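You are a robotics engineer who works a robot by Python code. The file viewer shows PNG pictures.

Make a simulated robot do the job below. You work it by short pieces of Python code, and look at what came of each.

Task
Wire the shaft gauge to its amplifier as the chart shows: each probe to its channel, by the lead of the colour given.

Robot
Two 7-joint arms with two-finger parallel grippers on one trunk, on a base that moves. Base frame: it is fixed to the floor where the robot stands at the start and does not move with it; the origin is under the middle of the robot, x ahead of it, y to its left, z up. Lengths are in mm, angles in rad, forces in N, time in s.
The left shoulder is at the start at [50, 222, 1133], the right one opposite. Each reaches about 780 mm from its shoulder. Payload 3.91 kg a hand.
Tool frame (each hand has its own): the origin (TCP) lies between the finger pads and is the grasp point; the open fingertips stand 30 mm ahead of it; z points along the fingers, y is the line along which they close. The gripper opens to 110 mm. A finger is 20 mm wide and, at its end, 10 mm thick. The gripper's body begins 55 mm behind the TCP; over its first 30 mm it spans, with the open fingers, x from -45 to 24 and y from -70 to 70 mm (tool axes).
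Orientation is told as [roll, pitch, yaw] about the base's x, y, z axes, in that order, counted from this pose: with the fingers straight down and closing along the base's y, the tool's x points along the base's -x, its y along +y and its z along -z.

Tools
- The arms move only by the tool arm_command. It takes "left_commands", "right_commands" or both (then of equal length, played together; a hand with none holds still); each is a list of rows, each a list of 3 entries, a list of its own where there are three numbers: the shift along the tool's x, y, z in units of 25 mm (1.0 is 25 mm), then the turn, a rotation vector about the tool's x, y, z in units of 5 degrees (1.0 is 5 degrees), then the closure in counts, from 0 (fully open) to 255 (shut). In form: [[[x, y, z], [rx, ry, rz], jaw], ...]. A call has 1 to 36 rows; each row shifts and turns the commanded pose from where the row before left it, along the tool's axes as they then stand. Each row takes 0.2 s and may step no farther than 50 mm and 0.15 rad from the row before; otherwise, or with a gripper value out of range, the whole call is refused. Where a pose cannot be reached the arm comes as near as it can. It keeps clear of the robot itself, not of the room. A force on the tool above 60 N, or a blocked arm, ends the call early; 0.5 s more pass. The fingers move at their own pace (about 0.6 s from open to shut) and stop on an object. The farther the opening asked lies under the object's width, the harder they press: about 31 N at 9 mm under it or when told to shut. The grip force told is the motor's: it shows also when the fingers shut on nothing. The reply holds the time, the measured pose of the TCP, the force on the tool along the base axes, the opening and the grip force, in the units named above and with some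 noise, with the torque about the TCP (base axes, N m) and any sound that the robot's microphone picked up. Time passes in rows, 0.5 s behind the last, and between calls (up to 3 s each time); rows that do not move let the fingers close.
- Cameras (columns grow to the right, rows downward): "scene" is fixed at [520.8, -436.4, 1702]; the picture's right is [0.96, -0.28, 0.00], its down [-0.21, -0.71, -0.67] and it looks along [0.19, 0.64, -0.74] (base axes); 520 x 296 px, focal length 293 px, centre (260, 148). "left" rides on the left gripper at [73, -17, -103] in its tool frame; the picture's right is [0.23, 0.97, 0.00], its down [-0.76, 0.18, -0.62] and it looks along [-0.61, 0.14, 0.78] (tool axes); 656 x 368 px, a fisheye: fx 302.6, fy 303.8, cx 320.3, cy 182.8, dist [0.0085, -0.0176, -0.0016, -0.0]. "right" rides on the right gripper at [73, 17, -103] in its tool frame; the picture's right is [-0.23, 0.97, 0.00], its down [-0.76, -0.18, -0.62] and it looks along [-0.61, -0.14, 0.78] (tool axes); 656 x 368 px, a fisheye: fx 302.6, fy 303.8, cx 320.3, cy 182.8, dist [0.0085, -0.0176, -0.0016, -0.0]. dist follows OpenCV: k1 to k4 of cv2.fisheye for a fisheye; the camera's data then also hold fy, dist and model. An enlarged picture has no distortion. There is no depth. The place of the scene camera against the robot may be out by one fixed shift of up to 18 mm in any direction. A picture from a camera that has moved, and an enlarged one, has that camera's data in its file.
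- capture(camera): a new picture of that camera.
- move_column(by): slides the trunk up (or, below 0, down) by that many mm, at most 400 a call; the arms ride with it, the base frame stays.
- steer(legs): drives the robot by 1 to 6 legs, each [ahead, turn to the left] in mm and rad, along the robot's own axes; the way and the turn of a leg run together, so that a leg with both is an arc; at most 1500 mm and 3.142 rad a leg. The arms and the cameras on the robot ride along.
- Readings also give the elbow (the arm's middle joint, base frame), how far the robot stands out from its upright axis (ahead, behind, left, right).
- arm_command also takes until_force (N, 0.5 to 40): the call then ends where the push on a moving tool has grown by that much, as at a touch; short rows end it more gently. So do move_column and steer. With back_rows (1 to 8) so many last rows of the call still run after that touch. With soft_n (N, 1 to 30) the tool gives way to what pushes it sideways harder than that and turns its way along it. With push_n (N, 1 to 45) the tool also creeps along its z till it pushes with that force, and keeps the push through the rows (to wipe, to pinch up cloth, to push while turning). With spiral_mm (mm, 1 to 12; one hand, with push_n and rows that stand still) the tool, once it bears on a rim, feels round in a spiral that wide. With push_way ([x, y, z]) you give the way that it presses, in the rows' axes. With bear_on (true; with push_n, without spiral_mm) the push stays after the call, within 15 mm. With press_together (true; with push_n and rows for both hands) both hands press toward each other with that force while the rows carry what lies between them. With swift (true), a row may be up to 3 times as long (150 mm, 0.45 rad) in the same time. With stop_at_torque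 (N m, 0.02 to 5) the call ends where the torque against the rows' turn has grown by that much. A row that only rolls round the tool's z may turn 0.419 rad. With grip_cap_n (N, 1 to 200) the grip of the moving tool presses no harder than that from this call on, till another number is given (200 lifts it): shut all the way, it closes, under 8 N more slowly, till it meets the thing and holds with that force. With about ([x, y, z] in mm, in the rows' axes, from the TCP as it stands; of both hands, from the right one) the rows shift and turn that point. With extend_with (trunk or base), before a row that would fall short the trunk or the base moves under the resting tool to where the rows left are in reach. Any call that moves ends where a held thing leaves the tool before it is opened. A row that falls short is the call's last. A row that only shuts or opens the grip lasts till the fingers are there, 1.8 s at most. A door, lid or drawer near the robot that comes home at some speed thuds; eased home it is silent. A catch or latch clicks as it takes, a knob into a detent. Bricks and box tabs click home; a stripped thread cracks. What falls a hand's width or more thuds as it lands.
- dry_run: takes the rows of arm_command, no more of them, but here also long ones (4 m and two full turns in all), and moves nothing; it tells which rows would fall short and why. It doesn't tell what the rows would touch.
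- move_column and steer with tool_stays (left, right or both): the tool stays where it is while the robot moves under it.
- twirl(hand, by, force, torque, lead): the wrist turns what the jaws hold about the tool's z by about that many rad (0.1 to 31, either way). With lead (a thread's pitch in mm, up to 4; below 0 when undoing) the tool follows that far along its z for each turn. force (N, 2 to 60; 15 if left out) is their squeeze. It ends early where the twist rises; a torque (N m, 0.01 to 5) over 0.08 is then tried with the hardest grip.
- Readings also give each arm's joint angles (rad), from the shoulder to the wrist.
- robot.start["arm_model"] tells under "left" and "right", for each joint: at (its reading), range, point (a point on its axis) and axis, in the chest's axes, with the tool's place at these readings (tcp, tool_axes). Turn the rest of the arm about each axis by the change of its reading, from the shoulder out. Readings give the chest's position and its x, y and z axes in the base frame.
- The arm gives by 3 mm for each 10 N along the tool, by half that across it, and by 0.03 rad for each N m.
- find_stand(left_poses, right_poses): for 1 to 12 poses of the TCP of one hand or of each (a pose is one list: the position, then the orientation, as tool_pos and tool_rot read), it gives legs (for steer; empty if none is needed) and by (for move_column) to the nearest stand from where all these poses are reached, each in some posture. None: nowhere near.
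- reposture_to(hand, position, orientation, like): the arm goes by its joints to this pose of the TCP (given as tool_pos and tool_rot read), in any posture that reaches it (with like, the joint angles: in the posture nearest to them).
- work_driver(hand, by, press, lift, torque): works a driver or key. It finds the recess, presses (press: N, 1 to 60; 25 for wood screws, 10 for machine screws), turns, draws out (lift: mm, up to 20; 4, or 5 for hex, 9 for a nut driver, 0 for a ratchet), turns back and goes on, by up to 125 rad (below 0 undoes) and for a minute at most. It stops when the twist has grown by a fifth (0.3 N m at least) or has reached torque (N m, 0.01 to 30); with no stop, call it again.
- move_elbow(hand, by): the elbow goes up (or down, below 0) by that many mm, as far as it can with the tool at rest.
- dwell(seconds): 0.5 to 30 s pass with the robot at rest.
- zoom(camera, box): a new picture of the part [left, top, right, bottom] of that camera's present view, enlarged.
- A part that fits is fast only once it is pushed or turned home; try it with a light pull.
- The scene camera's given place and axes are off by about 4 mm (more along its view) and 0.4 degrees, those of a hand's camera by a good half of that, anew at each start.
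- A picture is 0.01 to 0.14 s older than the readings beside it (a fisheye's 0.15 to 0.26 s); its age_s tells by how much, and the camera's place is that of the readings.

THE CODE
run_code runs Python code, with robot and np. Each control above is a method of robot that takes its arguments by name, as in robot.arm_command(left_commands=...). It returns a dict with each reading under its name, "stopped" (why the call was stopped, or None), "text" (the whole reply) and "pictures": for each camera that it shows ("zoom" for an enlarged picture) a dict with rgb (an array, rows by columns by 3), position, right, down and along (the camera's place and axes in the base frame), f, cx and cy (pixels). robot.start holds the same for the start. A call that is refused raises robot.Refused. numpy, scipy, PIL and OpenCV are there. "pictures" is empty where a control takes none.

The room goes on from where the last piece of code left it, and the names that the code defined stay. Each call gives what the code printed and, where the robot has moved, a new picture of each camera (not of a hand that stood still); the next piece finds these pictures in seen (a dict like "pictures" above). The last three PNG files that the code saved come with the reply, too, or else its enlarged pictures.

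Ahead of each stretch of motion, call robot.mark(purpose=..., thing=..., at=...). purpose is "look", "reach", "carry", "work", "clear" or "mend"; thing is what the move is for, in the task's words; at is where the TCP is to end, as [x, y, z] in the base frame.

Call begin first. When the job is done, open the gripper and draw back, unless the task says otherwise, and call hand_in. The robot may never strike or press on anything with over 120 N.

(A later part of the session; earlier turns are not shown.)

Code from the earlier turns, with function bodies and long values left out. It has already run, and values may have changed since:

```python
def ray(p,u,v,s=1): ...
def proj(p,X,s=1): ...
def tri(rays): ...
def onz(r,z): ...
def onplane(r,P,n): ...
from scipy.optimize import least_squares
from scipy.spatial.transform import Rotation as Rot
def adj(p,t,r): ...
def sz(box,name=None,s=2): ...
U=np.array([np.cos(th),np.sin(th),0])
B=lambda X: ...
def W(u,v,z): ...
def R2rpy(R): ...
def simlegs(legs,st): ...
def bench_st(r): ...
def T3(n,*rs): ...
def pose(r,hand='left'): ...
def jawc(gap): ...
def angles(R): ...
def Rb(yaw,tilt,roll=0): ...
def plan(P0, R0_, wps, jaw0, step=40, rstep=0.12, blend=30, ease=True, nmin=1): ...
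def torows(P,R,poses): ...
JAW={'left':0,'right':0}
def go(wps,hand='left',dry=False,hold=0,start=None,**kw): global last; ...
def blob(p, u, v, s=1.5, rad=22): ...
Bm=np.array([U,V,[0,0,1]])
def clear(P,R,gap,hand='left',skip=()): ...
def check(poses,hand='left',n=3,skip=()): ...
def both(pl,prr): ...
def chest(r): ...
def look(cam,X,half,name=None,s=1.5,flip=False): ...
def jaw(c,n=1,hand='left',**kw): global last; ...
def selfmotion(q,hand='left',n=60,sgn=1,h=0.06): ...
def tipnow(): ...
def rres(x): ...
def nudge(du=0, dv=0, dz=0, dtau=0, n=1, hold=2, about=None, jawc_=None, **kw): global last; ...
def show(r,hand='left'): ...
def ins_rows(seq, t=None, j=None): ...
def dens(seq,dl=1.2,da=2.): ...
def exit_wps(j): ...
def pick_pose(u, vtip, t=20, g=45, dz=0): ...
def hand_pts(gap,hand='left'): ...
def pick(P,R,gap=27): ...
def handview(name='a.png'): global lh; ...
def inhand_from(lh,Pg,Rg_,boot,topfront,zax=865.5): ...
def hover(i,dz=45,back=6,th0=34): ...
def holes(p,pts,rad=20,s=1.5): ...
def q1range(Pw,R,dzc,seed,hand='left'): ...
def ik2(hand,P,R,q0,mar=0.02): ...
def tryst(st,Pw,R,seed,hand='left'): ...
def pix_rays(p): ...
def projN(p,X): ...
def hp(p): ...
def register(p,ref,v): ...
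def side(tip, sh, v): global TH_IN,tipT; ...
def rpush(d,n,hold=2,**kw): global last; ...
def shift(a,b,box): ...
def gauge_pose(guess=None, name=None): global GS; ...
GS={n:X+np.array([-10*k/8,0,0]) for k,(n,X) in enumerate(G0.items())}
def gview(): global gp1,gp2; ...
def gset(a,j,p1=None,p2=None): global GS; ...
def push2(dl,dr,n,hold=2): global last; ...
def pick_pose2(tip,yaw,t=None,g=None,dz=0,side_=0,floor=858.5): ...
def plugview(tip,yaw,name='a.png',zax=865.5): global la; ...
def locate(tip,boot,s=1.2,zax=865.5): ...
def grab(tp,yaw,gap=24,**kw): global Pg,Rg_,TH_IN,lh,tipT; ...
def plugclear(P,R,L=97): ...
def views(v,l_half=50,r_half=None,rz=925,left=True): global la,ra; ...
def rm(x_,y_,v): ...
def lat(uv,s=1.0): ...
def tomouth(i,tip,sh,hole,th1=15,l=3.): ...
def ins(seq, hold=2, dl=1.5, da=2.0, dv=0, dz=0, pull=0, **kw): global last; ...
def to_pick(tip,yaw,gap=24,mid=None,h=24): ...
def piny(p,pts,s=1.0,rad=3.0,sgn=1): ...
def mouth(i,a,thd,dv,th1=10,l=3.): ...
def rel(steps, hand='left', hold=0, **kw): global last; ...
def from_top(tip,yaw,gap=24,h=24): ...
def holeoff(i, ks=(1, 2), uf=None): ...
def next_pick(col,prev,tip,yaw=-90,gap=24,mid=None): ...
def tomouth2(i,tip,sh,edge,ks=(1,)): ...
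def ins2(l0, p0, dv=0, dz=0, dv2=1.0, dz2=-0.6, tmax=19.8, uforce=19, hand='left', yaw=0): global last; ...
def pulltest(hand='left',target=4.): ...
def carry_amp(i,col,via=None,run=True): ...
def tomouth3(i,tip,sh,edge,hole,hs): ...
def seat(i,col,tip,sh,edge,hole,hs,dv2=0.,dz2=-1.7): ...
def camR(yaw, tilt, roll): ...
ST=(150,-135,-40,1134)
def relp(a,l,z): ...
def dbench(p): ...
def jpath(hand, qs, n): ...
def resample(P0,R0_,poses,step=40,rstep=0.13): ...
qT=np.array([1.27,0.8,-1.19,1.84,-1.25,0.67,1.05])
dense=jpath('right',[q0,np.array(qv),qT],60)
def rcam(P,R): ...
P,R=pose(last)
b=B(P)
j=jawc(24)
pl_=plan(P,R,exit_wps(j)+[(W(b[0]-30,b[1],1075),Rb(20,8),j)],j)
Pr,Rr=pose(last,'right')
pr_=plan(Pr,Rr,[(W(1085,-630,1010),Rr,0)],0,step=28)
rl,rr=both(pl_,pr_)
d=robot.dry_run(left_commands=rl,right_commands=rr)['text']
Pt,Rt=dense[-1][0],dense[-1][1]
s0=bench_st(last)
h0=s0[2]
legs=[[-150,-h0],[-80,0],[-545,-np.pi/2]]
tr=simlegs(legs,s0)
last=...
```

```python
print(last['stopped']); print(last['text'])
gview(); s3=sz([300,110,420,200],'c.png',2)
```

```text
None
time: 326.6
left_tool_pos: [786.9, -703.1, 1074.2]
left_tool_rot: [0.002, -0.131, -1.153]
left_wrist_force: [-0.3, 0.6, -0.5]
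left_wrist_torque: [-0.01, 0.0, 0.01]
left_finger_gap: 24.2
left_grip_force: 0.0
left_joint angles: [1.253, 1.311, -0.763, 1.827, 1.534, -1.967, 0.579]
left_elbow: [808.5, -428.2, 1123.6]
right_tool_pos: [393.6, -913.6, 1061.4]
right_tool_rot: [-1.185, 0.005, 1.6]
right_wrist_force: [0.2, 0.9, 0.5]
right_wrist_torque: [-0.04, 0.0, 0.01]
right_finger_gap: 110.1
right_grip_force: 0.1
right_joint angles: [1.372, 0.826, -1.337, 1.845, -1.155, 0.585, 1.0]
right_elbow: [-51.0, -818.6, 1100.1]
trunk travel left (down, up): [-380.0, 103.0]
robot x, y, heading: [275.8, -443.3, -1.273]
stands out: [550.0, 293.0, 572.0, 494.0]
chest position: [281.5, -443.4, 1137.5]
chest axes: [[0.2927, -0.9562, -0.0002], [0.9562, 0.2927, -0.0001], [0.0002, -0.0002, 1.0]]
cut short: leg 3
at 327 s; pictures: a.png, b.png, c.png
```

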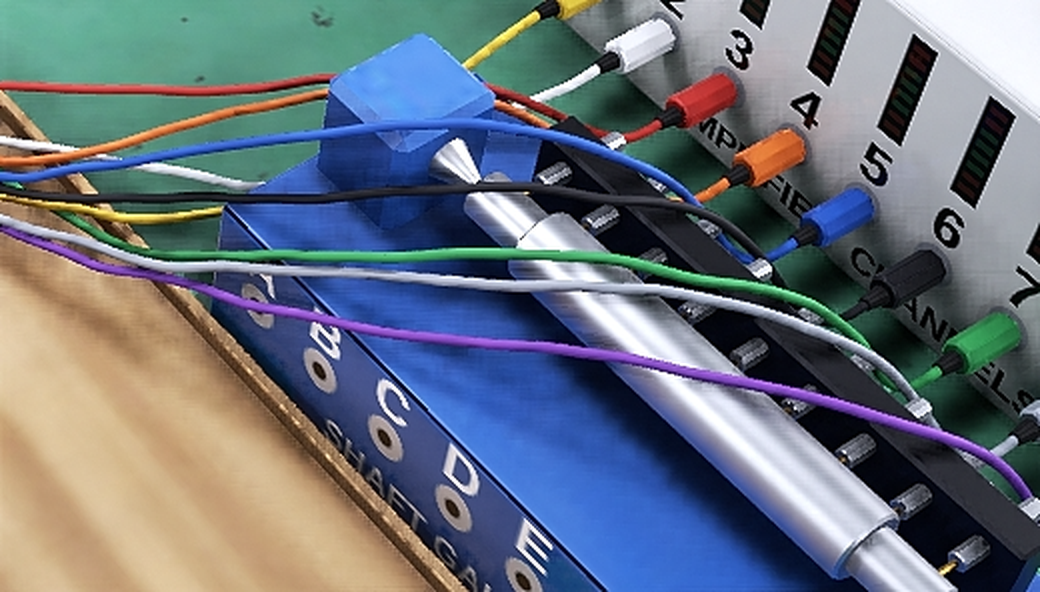

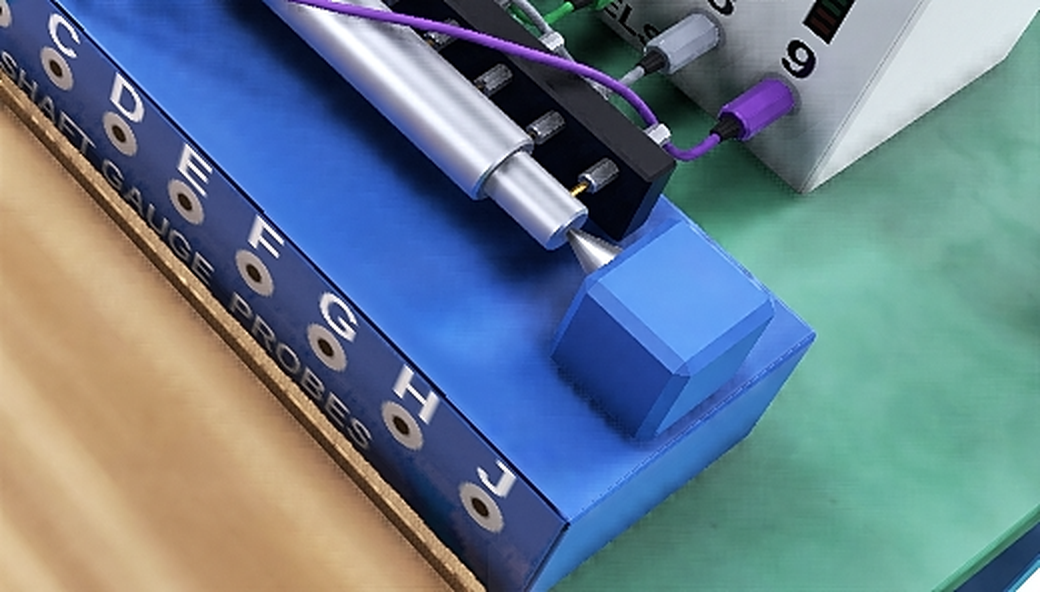

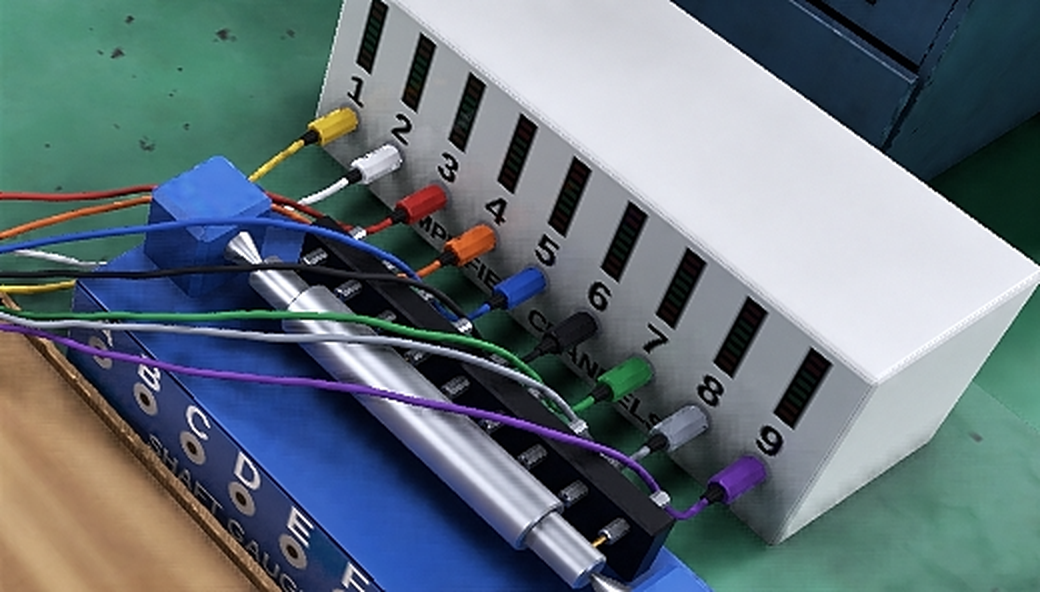

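```python
print(B(onz(ray(gp1,*blob(gp1,320,371,2,9),2),891)),B(onz(ray(gp2,*blob(gp2,481,508,2,9),2),891)))
s0=bench_st(last)
legs=[[-371,-0.10],[0,np.radians(-40)-(s0[2]-0.10)]]
tr=simlegs(legs,s0); print(np.round(tr[9::10],2),min(dbench(p) for p in tr))
last=robot.steer(legs=legs); show(last); show(last,'right'); s=bench_st(last); print(s,np.degrees(s[2]))
```

```text
[ 816.8 -143.7  891. ] [ 818.8 -409.5  891. ]
[[ 151.4 -135.2   -1.7]
 [ 151.4 -135.2   -0.7]] 298.6013293721869
t 331.6 P [ 721.7  -79.9 1074.3] ang [-33.3   7.4   0.3] F [-0.9 -0.2  0.2] gap 24.2 grip 0.1
t 331.6 P [ 507.2 -469.8 1060.9] ang [124.4  -0.4 -68. ] F [-0.8  0.5 -0.1] gap 110.1 grip 0.1
[ 155.6 -135.2   -0.7] -40.23229455325881
at 332 s; pictures: scene, right, left
```

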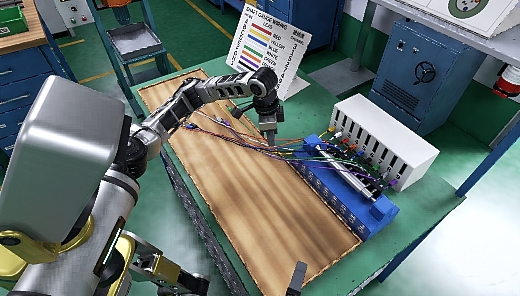

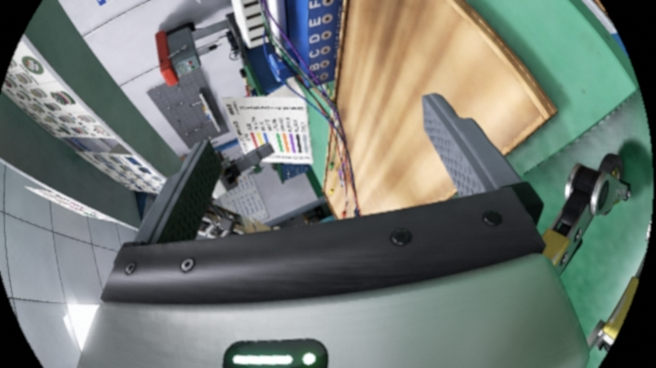

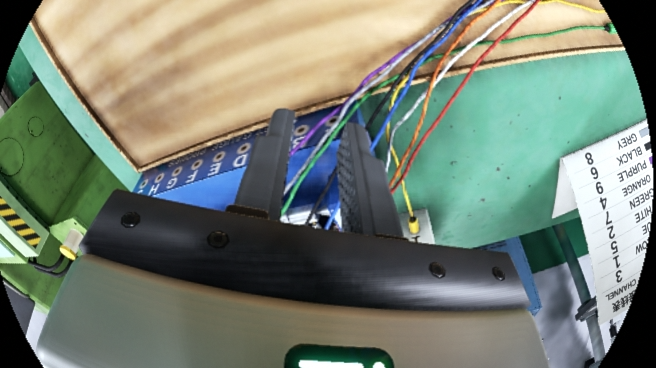

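```python
X=W(790,-40,890)
cl=look('left',X,95,'a.png',s=1.5); cr=look('right',X,50,'b.png',s=1.5); cs=s3=sz([250,120,330,185],'c.png',2)
print(B(cl['position']),B(cr['position']))
```

```text
[ 639.4  -48.4 1167.3] [ 464.6 -586.2 1085.4]
at 332 s; pictures: a.png, b.png, c.png
```

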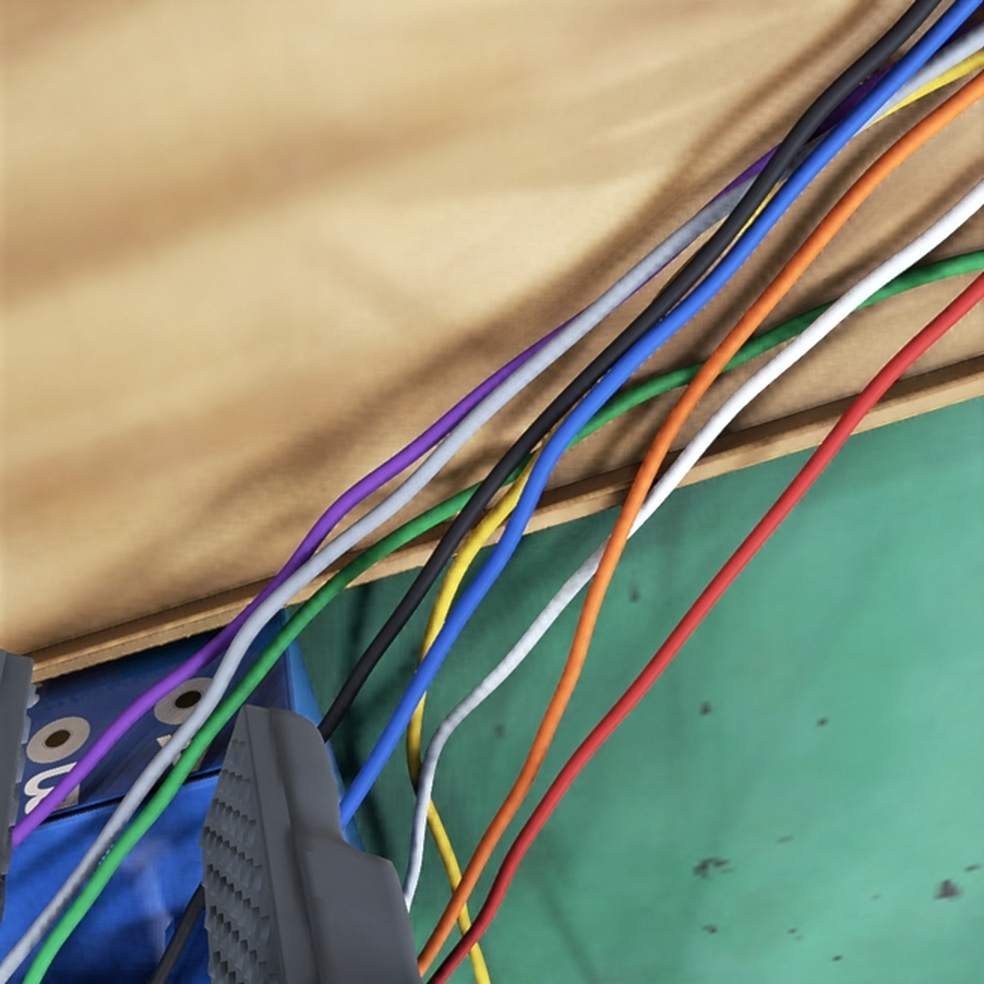

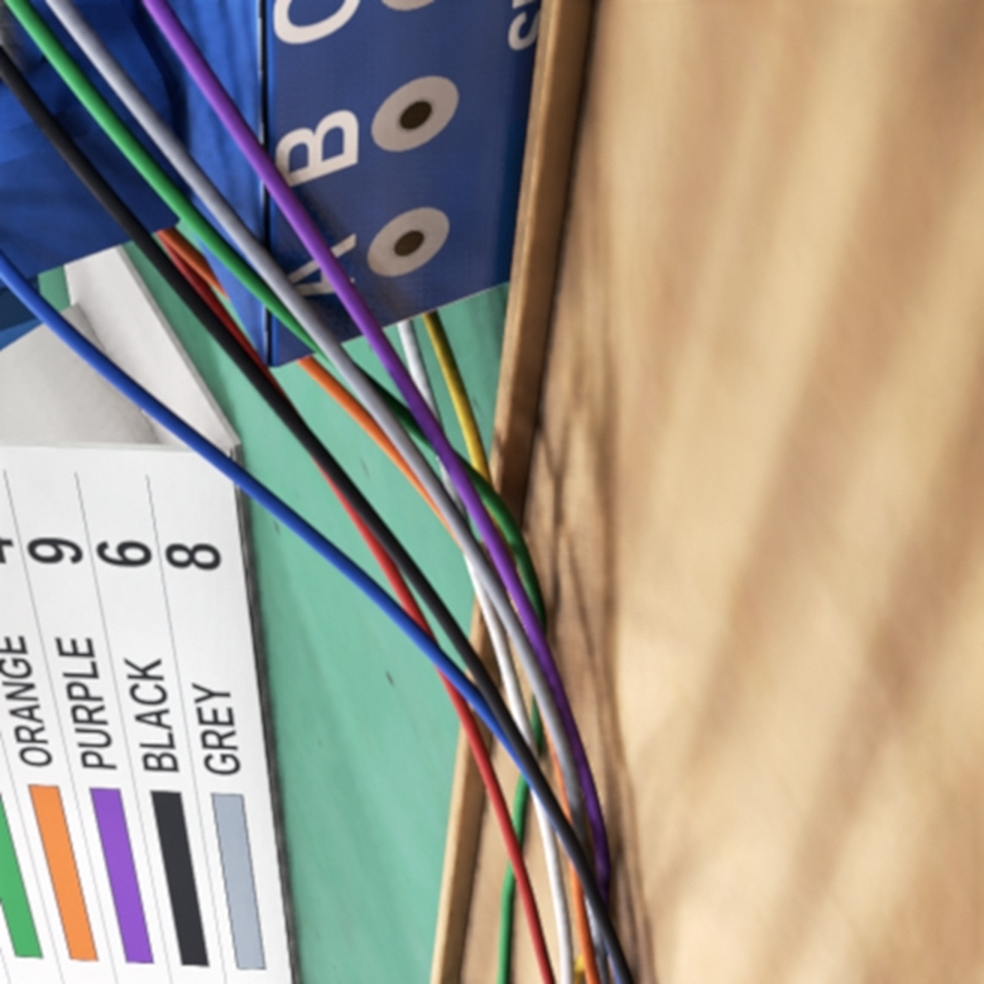

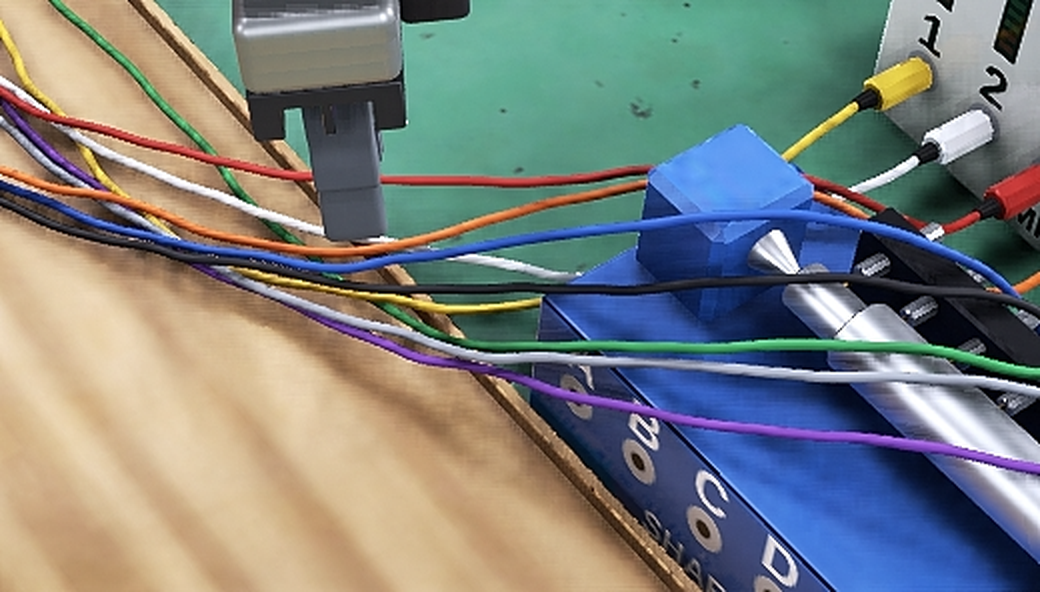

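```python
def cord3d(pa,sa,A,pb,sb,Bp):
    Bp=np.array(Bp,float); t=np.linspace(0,len(Bp)-1,400); Bd=np.c_[np.interp(t,range(len(Bp)),Bp[:,0]),np.interp(t,range(len(Bp)),Bp[:,1])]
    rb=[ray(pb,*x,sb) for x in Bd]; out=[]
    for a in A:
        ra_=ray(pa,*a,sa); best=min((tri([ra_,r]) for r in rb),key=lambda z:z[1][0]); out.append(np.r_[B(best[0]),round(best[1][0],1)])
    return np.array(out)
Lp={'purple':[(20,835),(130,715),(210,650),(290,570),(340,505),(420,445),(520,360)],
    'grey':[(10,965),(110,835),(205,710),(260,620),(340,550),(420,480),(520,378),(640,272)],
    'green':[(35,970),(130,840),(215,725),(290,630),(370,555),(460,500),(620,402)],
    'black':[(330,725),(400,620),(480,500),(560,410),(680,285)],
    'blue':[(350,805),(420,680),(500,555),(560,440),(690,305)]}
Rp={'purple':[(150,0),(230,120),(300,220),(370,330),(440,445),(500,555),(550,670),(590,790),(605,870)],
    'grey':[(60,0),(140,115),(220,215),(300,310),(380,415),(450,520),(510,620),(555,720),(580,820)],
    'green':[(12,0),(100,120),(190,215),(290,325),(390,400),(470,475),(520,550),(540,620),(532,750),(510,870)],
    'black':[(0,62),(100,185),(200,310),(300,430),(390,550),(470,665),(540,780),(590,880)],
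    'blue':[(0,265),(100,365),(200,450),(300,530),(400,615),(480,700),(540,790)]}
Sp={'purple':[(190,265),(300,313),(420,358),(520,380),(580,400),(700,420),(860,440),(1040,468)],
    'grey':[(230,275),(320,310),(430,340),(500,357),(600,362),(760,370),(900,378),(1040,395)],
    'green':[(220,172),(290,240),(390,310),(450,342),(560,347),(760,346),(900,348),(1040,372)],
    'black':[(100,238),(230,262),(350,285),(500,290),(660,287),(800,278),(950,290)],
    'blue':[(150,237),(330,268),(450,252),(600,226),(750,215),(880,222)]}
C3={}
for c in Lp:
    C3[c]=cord3d(cl,1.5,Lp[c],cr,1.5,Rp[c]); print(c); print(np.c_[C3[c],cord3d(cl,1.5,Lp[c],cs,2,Sp[c])])
```

```text
purple
[[ 815.  -150.8  933.7    0.1  819.1 -153.2  928.3    0. ]
 [ 799.8 -116.1  918.8    0.1  804.8 -118.2  911.2    0. ]
 [ 794.2  -93.8  910.1    0.   799.4  -95.3  901.4    0. ]
 [ 784.7  -70.9  901.6    0.1  790.2  -71.7  891.8    0. ]
 [ 775.5  -56.2  896.6    0.1  778.6  -56.4  890.6    0.1]
 [ 770.6  -36.1  890.5    0.1  775.7  -35.6  880.2    0. ]
 [ 762.7  -11.6  883.8    0.1  766.8  -10.3  873.7    0.1]]
grey
[[ 837.8 -161.6  955.1    0.   842.1 -164.1  950.4    0. ]
 [ 819.4 -128.1  937.6    0.1  825.1 -130.5  930.5    0.1]
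 [ 802.6  -97.9  921.4    0.1  807.7  -99.4  913.8    0.1]
 [ 789.   -79.9  912.5    0.1  790.8  -80.3  909.2    0. ]
 [ 782.6  -58.6  903.8    0.   786.2  -58.8  897.2    0.1]
 [ 776.1  -37.8  896.1    0.   780.4  -37.5  887.4    0.1]
 [ 764.5  -12.6  888.1    0.   767.5  -11.7  881.2    0. ]
 [ 753.6   14.7  882.1    0.   756.7   16.3  874.7    0.1]]
green
[[ 837.2 -154.   959.6    0.1  840.1 -155.6  956.5    0.1]
 [ 820.3 -123.1  940.2    0.   823.9 -124.5  935.7    0. ]
 [ 807.2  -96.8  922.1    0.1  810.2  -97.7  917.8    0.1]
 [ 798.1  -74.6  905.2    0.1  798.4  -74.7  904.7    0.1]
 [ 792.6  -52.5  891.9    0.1  796.5  -52.6  884.9    0.1]
 [ 791.1  -29.2  882.3    0.1  795.4  -28.7  874.3    0. ]
 [ 784.    10.3  874.1    0.   780.2    8.7  881.8    0.1]]
black
[[811.7 -70.1 928.5   0.1 816.9 -70.7 921.1   0. ]
 [796.  -49.1 918.    0.1 800.2 -49.2 911.6   0. ]
 [779.1 -26.8 907.6   0.  781.  -26.5 903.7   0.1]
 [769.1  -7.  899.4   0.1 773.3  -5.6 890.6   0.1]
 [756.1  20.6 889.4   0.1 760.2  23.1 879.7   0.1]]
blue
[[817.6 -68.9 951.4   0.1 820.9 -69.2 947.7   0.1]
 [802.4 -47.9 933.8   0.1 804.2 -47.9 931.2   0. ]
 [788.3 -25.4 916.8   0.1 790.6 -25.  912.9   0. ]
 [773.   -8.5 904.7   0.1 773.7  -8.2 902.9   0.1]
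 [760.1  22.  890.9   0.  763.5  23.9 883.6   0.2]]
at 332 s; pictures: none, as the robot has not moved
```

```python
for n,l,r_ in [('A',(188,700),(408,243)),('B',(57,738),(415,115))]:
    l=blob(cl,*l,1.5,14); r_=blob(cr,*r_,1.5,14)
    T3(n,ray(cl,*l,1.5),ray(cr,*r_,1.5)); print('  left on face',B(onplane(ray(cl,*l,1.5),W(*GS[n]),U)),'right on face',B(onplane(ray(cr,*r_,1.5),W(*GS[n]),U)),GS[n])
cr2=look('right',W(850,-200,950),60,'b.png',s=1.5); cs2=sz([290,130,360,195],'c.png',2)
```

```text
A [ 817.4 -107.3  897. ] [2.7 2.7]
  left on face [ 816.5 -106.7  893.6] right on face [ 816.5 -112.2  900.1] [ 816.5 -105.6  891. ]
B [ 817.9 -144.8  896.7] [2.7 2.7]
  left on face [ 816.8 -144.4  893.8] right on face [ 816.8 -149.5  899.9] [ 816.8 -143.6  891. ]
at 332 s; pictures: b.png, c.png
```

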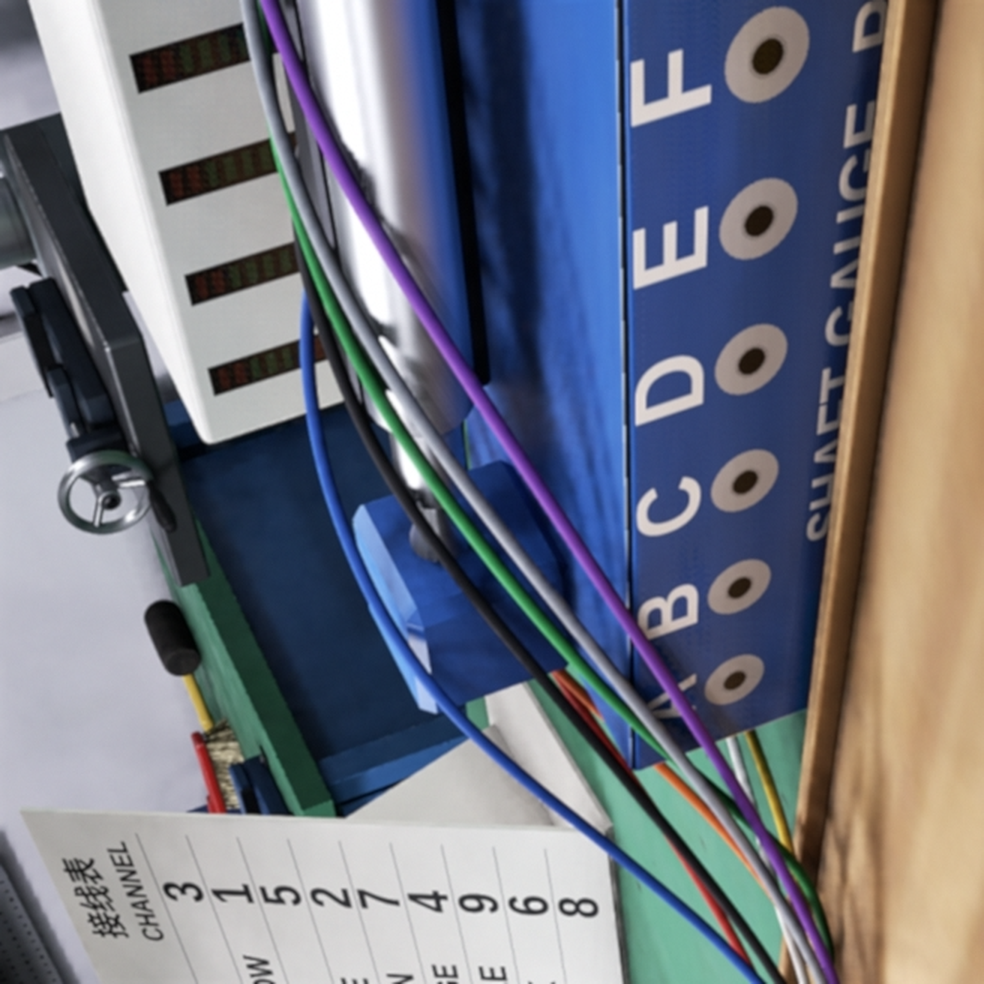

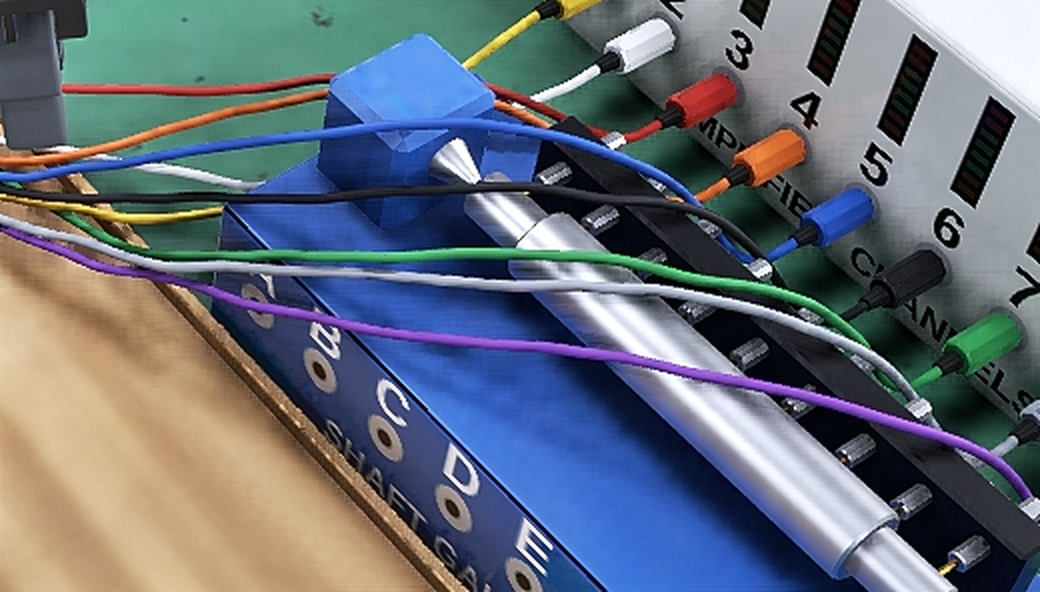

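```python
def regrot(p,obs,s,rad=12):
    a=np.array([ray(p,*blob(p,*uv,s,rad),s)[1] for uv in obs.values()]); b=np.array([W(*GS[n])-p['position'] for n in obs]); b/=np.linalg.norm(b,axis=1)[:,None]
    r=least_squares(lambda r:np.r_[(Rot.from_rotvec(r).apply(a)-b).ravel()*500,r*2],np.zeros(3)); print('rot',np.round(np.degrees(r.x),2),'res mm',round(float(np.abs(r.fun[:-3]).max()),2)); return r.x
rv=regrot(cr2,{'A':(735,680),'B':(739,586),'C':(745,481),'D':(751,359),'E':(758,219),'F':(767,55)},1.5)
cr2a=adj(cr2,np.zeros(3),rv)
Rp2={'purple':[(265,0),(310,110),(360,205),(420,310),(480,400),(540,490),(600,580),(660,670),(720,770),(780,870)],
     'grey':[(250,0),(275,130),(320,250),(380,360),(440,450),(500,530),(560,610),(620,685),(680,765),(740,850)],
     'green':[(280,170),(315,280),(370,390),(430,480),(490,555),(550,630),(610,700),(670,760)],
     'black':[(300,260),(340,380),(400,490),(470,585),(540,668),(610,745),(690,850)]}
Sp2={'purple':[(270,307),(350,328),(430,340),(520,347),(600,355),(700,375),(800,398)],
     'grey':[(230,270),(310,272),(400,276),(500,283),(600,287),(700,296)],
     'green':[(230,256),(310,256),(400,256),(500,255),(600,258),(700,278)],
     'black':[(100,200),(200,198),(300,196),(400,191),(500,188),(600,196)]}
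for c in Sp2: C3[c]=cord3d(cs2,2,Sp2[c],cr2a,1.5,Rp2[c]); print(c); print(C3[c])
```

```text
rot [-0.4  0.8  0.2] res mm 0.12
purple
[[ 806.  -123.1  916.     0.1]
 [ 816.9 -154.8  929.1    0. ]
 [ 830.4 -181.3  940.6    0.1]
 [ 847.6 -207.3  952.2    0.1]
 [ 862.2 -230.4  962.     0.1]
 [ 878.  -260.   971.5    0.1]
 [ 894.  -285.8  976.2    2.8]]
grey
[[ 803.3 -102.2  918.5    0.1]
 [ 820.2 -127.2  931.3    0.1]
 [ 837.5 -155.3  945.8    0. ]
 [ 855.5 -185.9  960.8    0. ]
 [ 876.7 -212.   971.     0.1]
 [ 900.  -236.5  975.2    0. ]]
green
[[ 807.4  -96.7  918.6    0. ]
 [ 822.4 -123.8  935.8    0.1]
 [ 840.5 -150.8  950.8    0. ]
 [ 861.1 -178.6  965.4    0. ]
 [ 883.7 -203.9  974.     0. ]
 [ 905.  -231.   976.2    0.1]]
black
[[ 796.3  -44.   909.6    9.3]
 [ 814.9  -67.9  920.     0. ]
 [ 836.9  -99.5  937.4    0.1]
 [ 858.5 -128.8  954.6    0.1]
 [ 881.3 -155.4  967.1    0.1]
 [ 905.  -181.4  972.5    0. ]]
at 332 s; pictures: none, as the robot has not moved
```

```python
def cordpose(Q,yaw,off=0.,eng=18,tilt=10,roll=18):
    R=Rb(yaw,tilt,roll); return W(*Q)-R@np.array([0,off,30.-eng]),R
Q1=(846,-205,951); Pq,Rq=cordpose(Q1,-57,off=2.5); print(B(Pq),clear(Pq,Rq,16)[:3])
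Ph=Pq-Rq[:,2]*42
PV,RV=W(665,-540,1015),camR(34,69,-90)
P,R=pose(last); pl_=plan(P,R,[(Ph+W(-30,30,40),Rq,jawc(16)),(Ph,Rq,jawc(16))],JAW['left'],step=30); pl_+=[pl_[-1]]*2; check(pl_)
Pr,Rr=pose(last,'right'); pr_=plan(Pr,Rr,[(PV,RV,0)],0,step=25)
rl,rr=both(pl_,pr_); d=robot.dry_run(left_commands=rl,right_commands=rr)['text']; print(len(rl),d)
if 'every row' in d:
    robot.mark(purpose='reach',thing='purple lead, to draw it out from under the others',at=list(Pq))
    last=robot.arm_command(left_commands=rl,right_commands=rr); JAW['left']=jawc(16); show(last); show(last,'right'); print(last['left_joint angles'],last['right_joint angles'])
    cl=look('left',W(*Q1),80,'a.png',s=1.4); cr=look('right',W(840,-230,940),70,'b.png',s=1.4)
```

```text
[ 839.8 -206.5  961.5] [(-0.1, 'finger', 'shaft'), (1.2, 'finger', 'gauge'), (37.1, 'finger', 'probes')]
clear [(16.2, 7, ('finger', 'shaft')), (40.6, 7, ('finger', 'gauge')), (52.8, 7, ('finger', 'probes'))]
10 every row is in reach
t 333.9 P [ 824.2 -207.6 1000.5] ang [-59.8   9.7  18.2] F [-0.4 -0.3 -0.1] gap 16.5 grip 0.0
t 333.9 P [ 663.3 -539.  1016.5] ang [123.9  -0.2 -69.2] F [-0.8  0.  -0.2] gap 110.1 grip 0.0
[1.365, 0.876, -1.108, 1.407, 1.045, -1.709, 0.087] [1.321, 0.234, -1.164, 0.792, -0.953, 0.894, 0.405]
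at 334 s; pictures: scene, right, left, a.png, b.png
```

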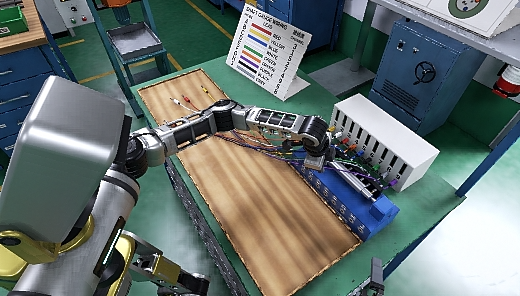

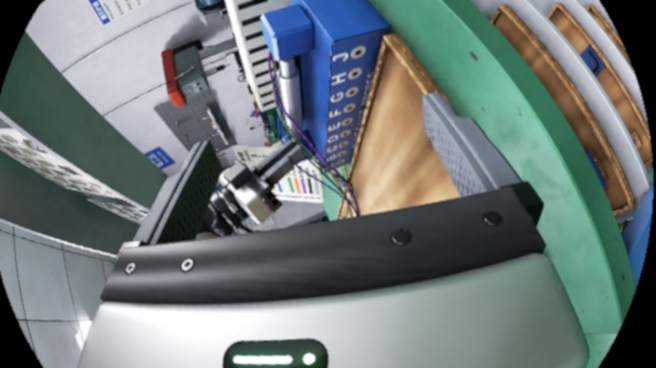

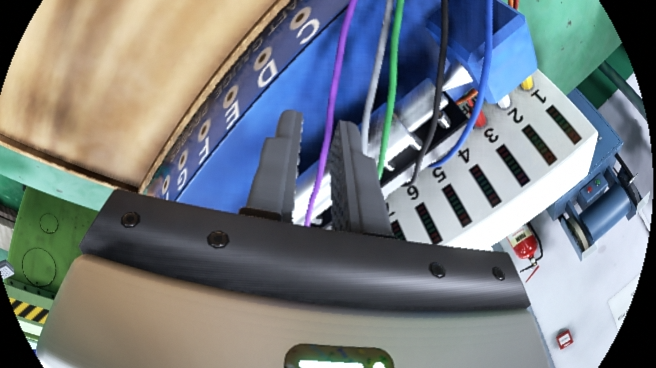

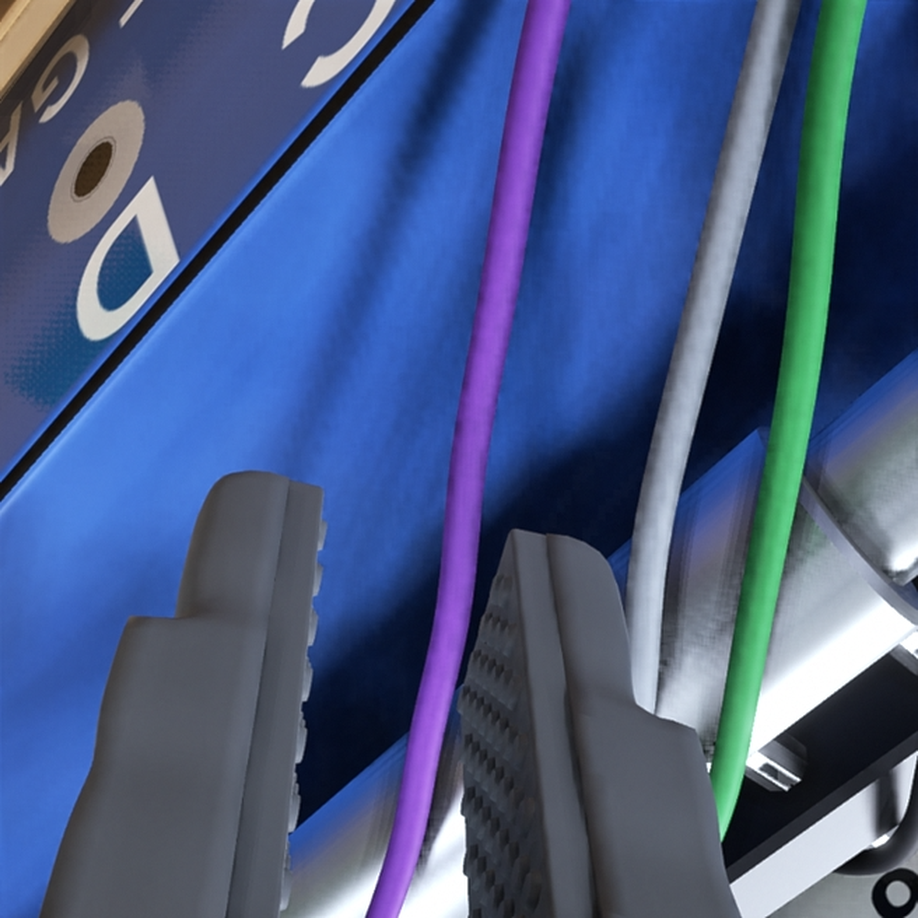

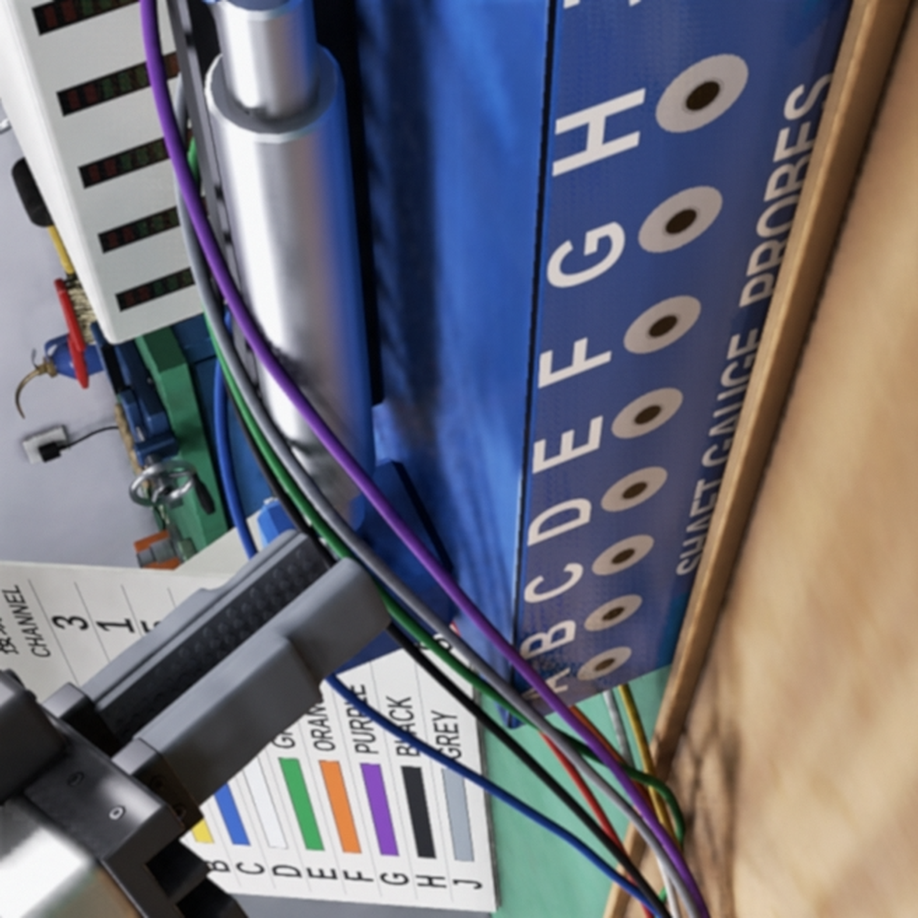

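```python
rvR=regrot(cr,{'A':(605,664),'B':(613,612),'C':(623,555),'D':(634,489),'E':(647,413),'F':(662,324),'G':(680,218),'H':(702,93)},1.4,10)
cra=adj(cr,np.zeros(3),rvR)
pp=cord3d(cl,1.4,[(520,150),(495,300),(473,430),(458,570),(432,710),(400,870)],cra,1.4,[(190,200),(240,310),(290,390),(360,480),(430,565),(500,645),(570,720)])
gg=cord3d(cl,1.4,[(738,160),(700,310),(668,450),(648,580),(642,690)],cra,1.4,[(190,250),(235,370),(290,470),(350,545),(420,615),(490,675),(550,725)])
P,R=pose(last)
for A_ in (pp,gg): print(np.round(np.array([np.r_[a[:3],R.T@(W(*a[:3])-P)] for a in A_]),1))
```

```text
rot [-0.5  1.6  0.3] res mm 0.21
[[ 829.6 -176.2  938.6   34.6    1.7   60.5]
 [ 836.7 -187.6  943.6   20.5    2.9   58. ]
 [ 843.4 -198.5  948.1    7.2    3.9   56. ]
 [ 852.2 -210.7  953.3   -8.4    6.1   53.9]
 [ 860.8 -224.9  958.9  -25.8    7.2   51.5]
 [ 871.8 -243.4  965.8  -48.2    8.4   48.6]]
[[ 840.5 -161.5  949.8   39.9   21.5   54.1]
 [ 846.5 -172.7  955.1   26.4   22.    51. ]
 [ 852.9 -183.8  960.5   12.9   22.9   48. ]
 [ 861.3 -194.6  964.8   -1.3   25.3   46.7]
 [ 870.2 -203.9  968.9  -14.2   28.8   45.8]]
at 334 s; pictures: none, as the robot has not moved
```

```python
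def shaftclear(P,R,gap):
    X=(hand_pts(gap)['finger']@R.T+P)@Bm.T; return round(float(np.hypot(X[:,0]-885,X[:,2]-957).min()-16),1)
P,R=pose(last); R2=R@Rot.from_euler('z',-8,degrees=True).as_matrix(); P2=P+R@np.array([2,1.3,40.])
print(B(P2),angles(R2),clear(P2,R2,16,skip=('shaft',))[:2],shaftclear(P2,R2,16))
go([(P+R@np.array([2,1.3,10.]),R2,jawc(16)),(P2,R2,jawc(16))],step=9,blend=5,until_force=3)
cl=look('left',P2+R2@np.array([0,0,15.]),80,'a.png',s=1.2)
```

```text
[ 838.3 -204.5  963.1] [-52.1  12.1  16.7] [(2.9, 'finger', 'gauge'), (38.3, 'finger', 'probes')] 5.4
t 336.1 P [ 838.6 -202.6  962.2] ang [-52.6  12.1  16.6] F [-0.1  0.3  0.3] gap 16.5 grip 0.1
at 336 s; pictures: scene, left, a.png
```

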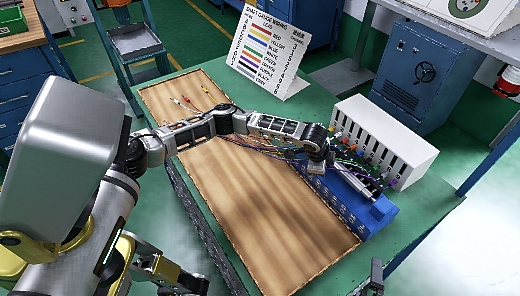

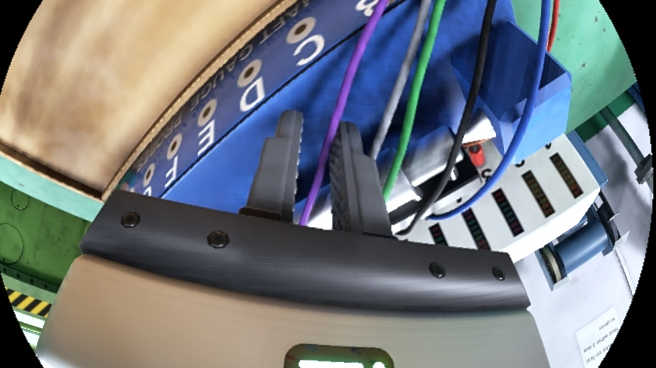

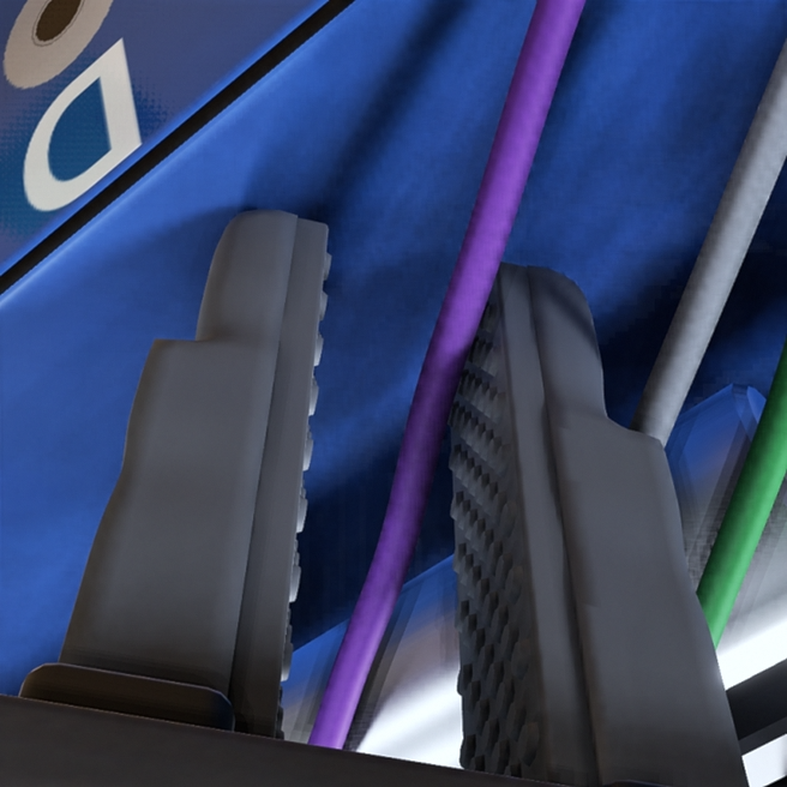

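```python
robot.mark(purpose='work',thing='purple lead, drawn out from under the others',at=list(W(535,-75,900)))
P,R=pose(last)
Pa,Ra=cordpose((793,-257,946),-55,eng=17,tilt=8,roll=0)
w1=[(P+W(-10,-12,6),R,jawc(2)),(Pa,Ra,jawc(2))]
j=jawc(14)
w2=[(W(772,-243,925),Rb(-60,5,-8),j),(W(735,-210,901),Rb(-65,3,-10),j),(W(630,-138,899),Rb(-72,0,-10),j)]
pl=plan(P,R,w1,jawc(2)); check(pl); pl2=plan(Pa,Ra,w2,j); check(pl2)
print(robot.dry_run(left_commands=torows(P,R,pl+pl2+plan(pl2[-1][0],pl2[-1][1],[(W(530,-72,899),Rb(-78,0,-10),j)],j)))['text'])
jaw(jawc(2),1)
go(w1,step=25)
jaw(j,1)
go(w2,step=20,until_force=5)
s1=sz([170,90,330,200],'a.png',2)
```

```text
clear [(7.8, 0, ('finger', 'gauge')), (15.4, 0, ('finger', 'shaft')), (48.5, 4, ('body', 'shaft'))]
clear [(7.0, 7, ('finger', 'tray')), (12.3, 0, ('finger', 'gauge')), (13.5, 7, ('finger', 'table'))]
every row is in reach
t 336.8 P [ 838.6 -202.8  962.1] ang [-51.9  12.3  16.7] F [ 0.1 -1.2  0. ] gap 3.9 grip 3.2
t 338.1 P [ 792.  -256.2  960.1] ang [-55.4   8.   -0. ] F [ 2.6 -0.8  0.8] gap 3.9 grip 3.9
t 338.7 P [ 791.5 -256.9  960. ] ang [-55.4   8.   -0. ] F [-0.2 -0.4  0.1] gap 13.9 grip 0.2
t 344.5 P [ 717.9 -195.8  901.9] ang [-65.8   2.5 -10. ] F [ 0.3 -0.5  0. ] gap 13.9 grip 0.1
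    ["stopped in row 8 (left hand): the force on the tool changed by as much as was asked; the commanded pose now lies on the row's line, as far along as the tool got"]
at 344 s; pictures: scene, left, a.png
```

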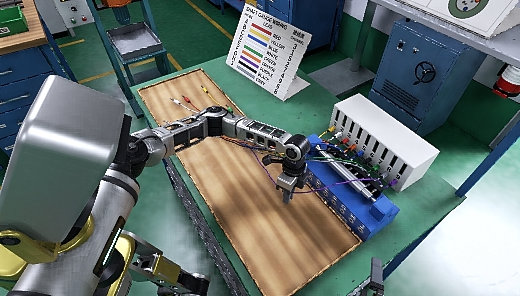

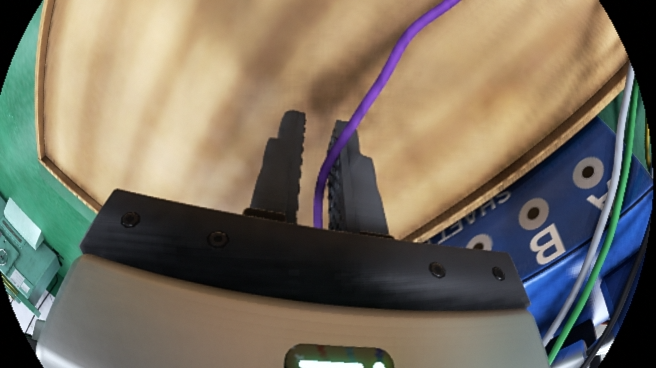

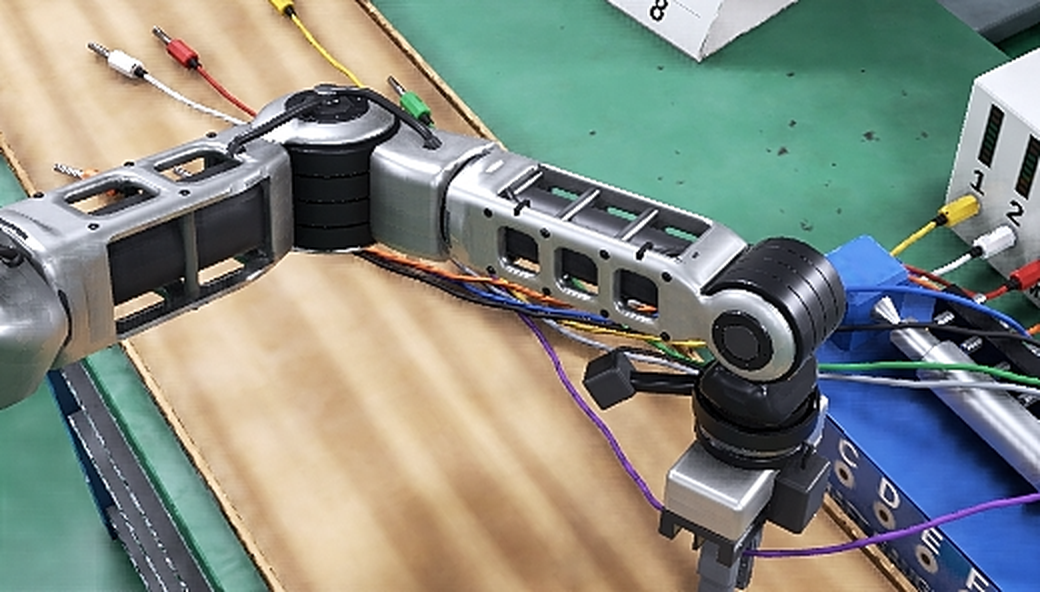

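```python
P,R=pose(last)
cr=look('right',W(790,-240,920),95,'b.png',s=1.4); cl=look('left',P,100,'a.png',s=1.2); s1=sz([300,130,410,210],'c.png',2)
```

```text
at 344 s; pictures: b.png, a.png, c.png
```

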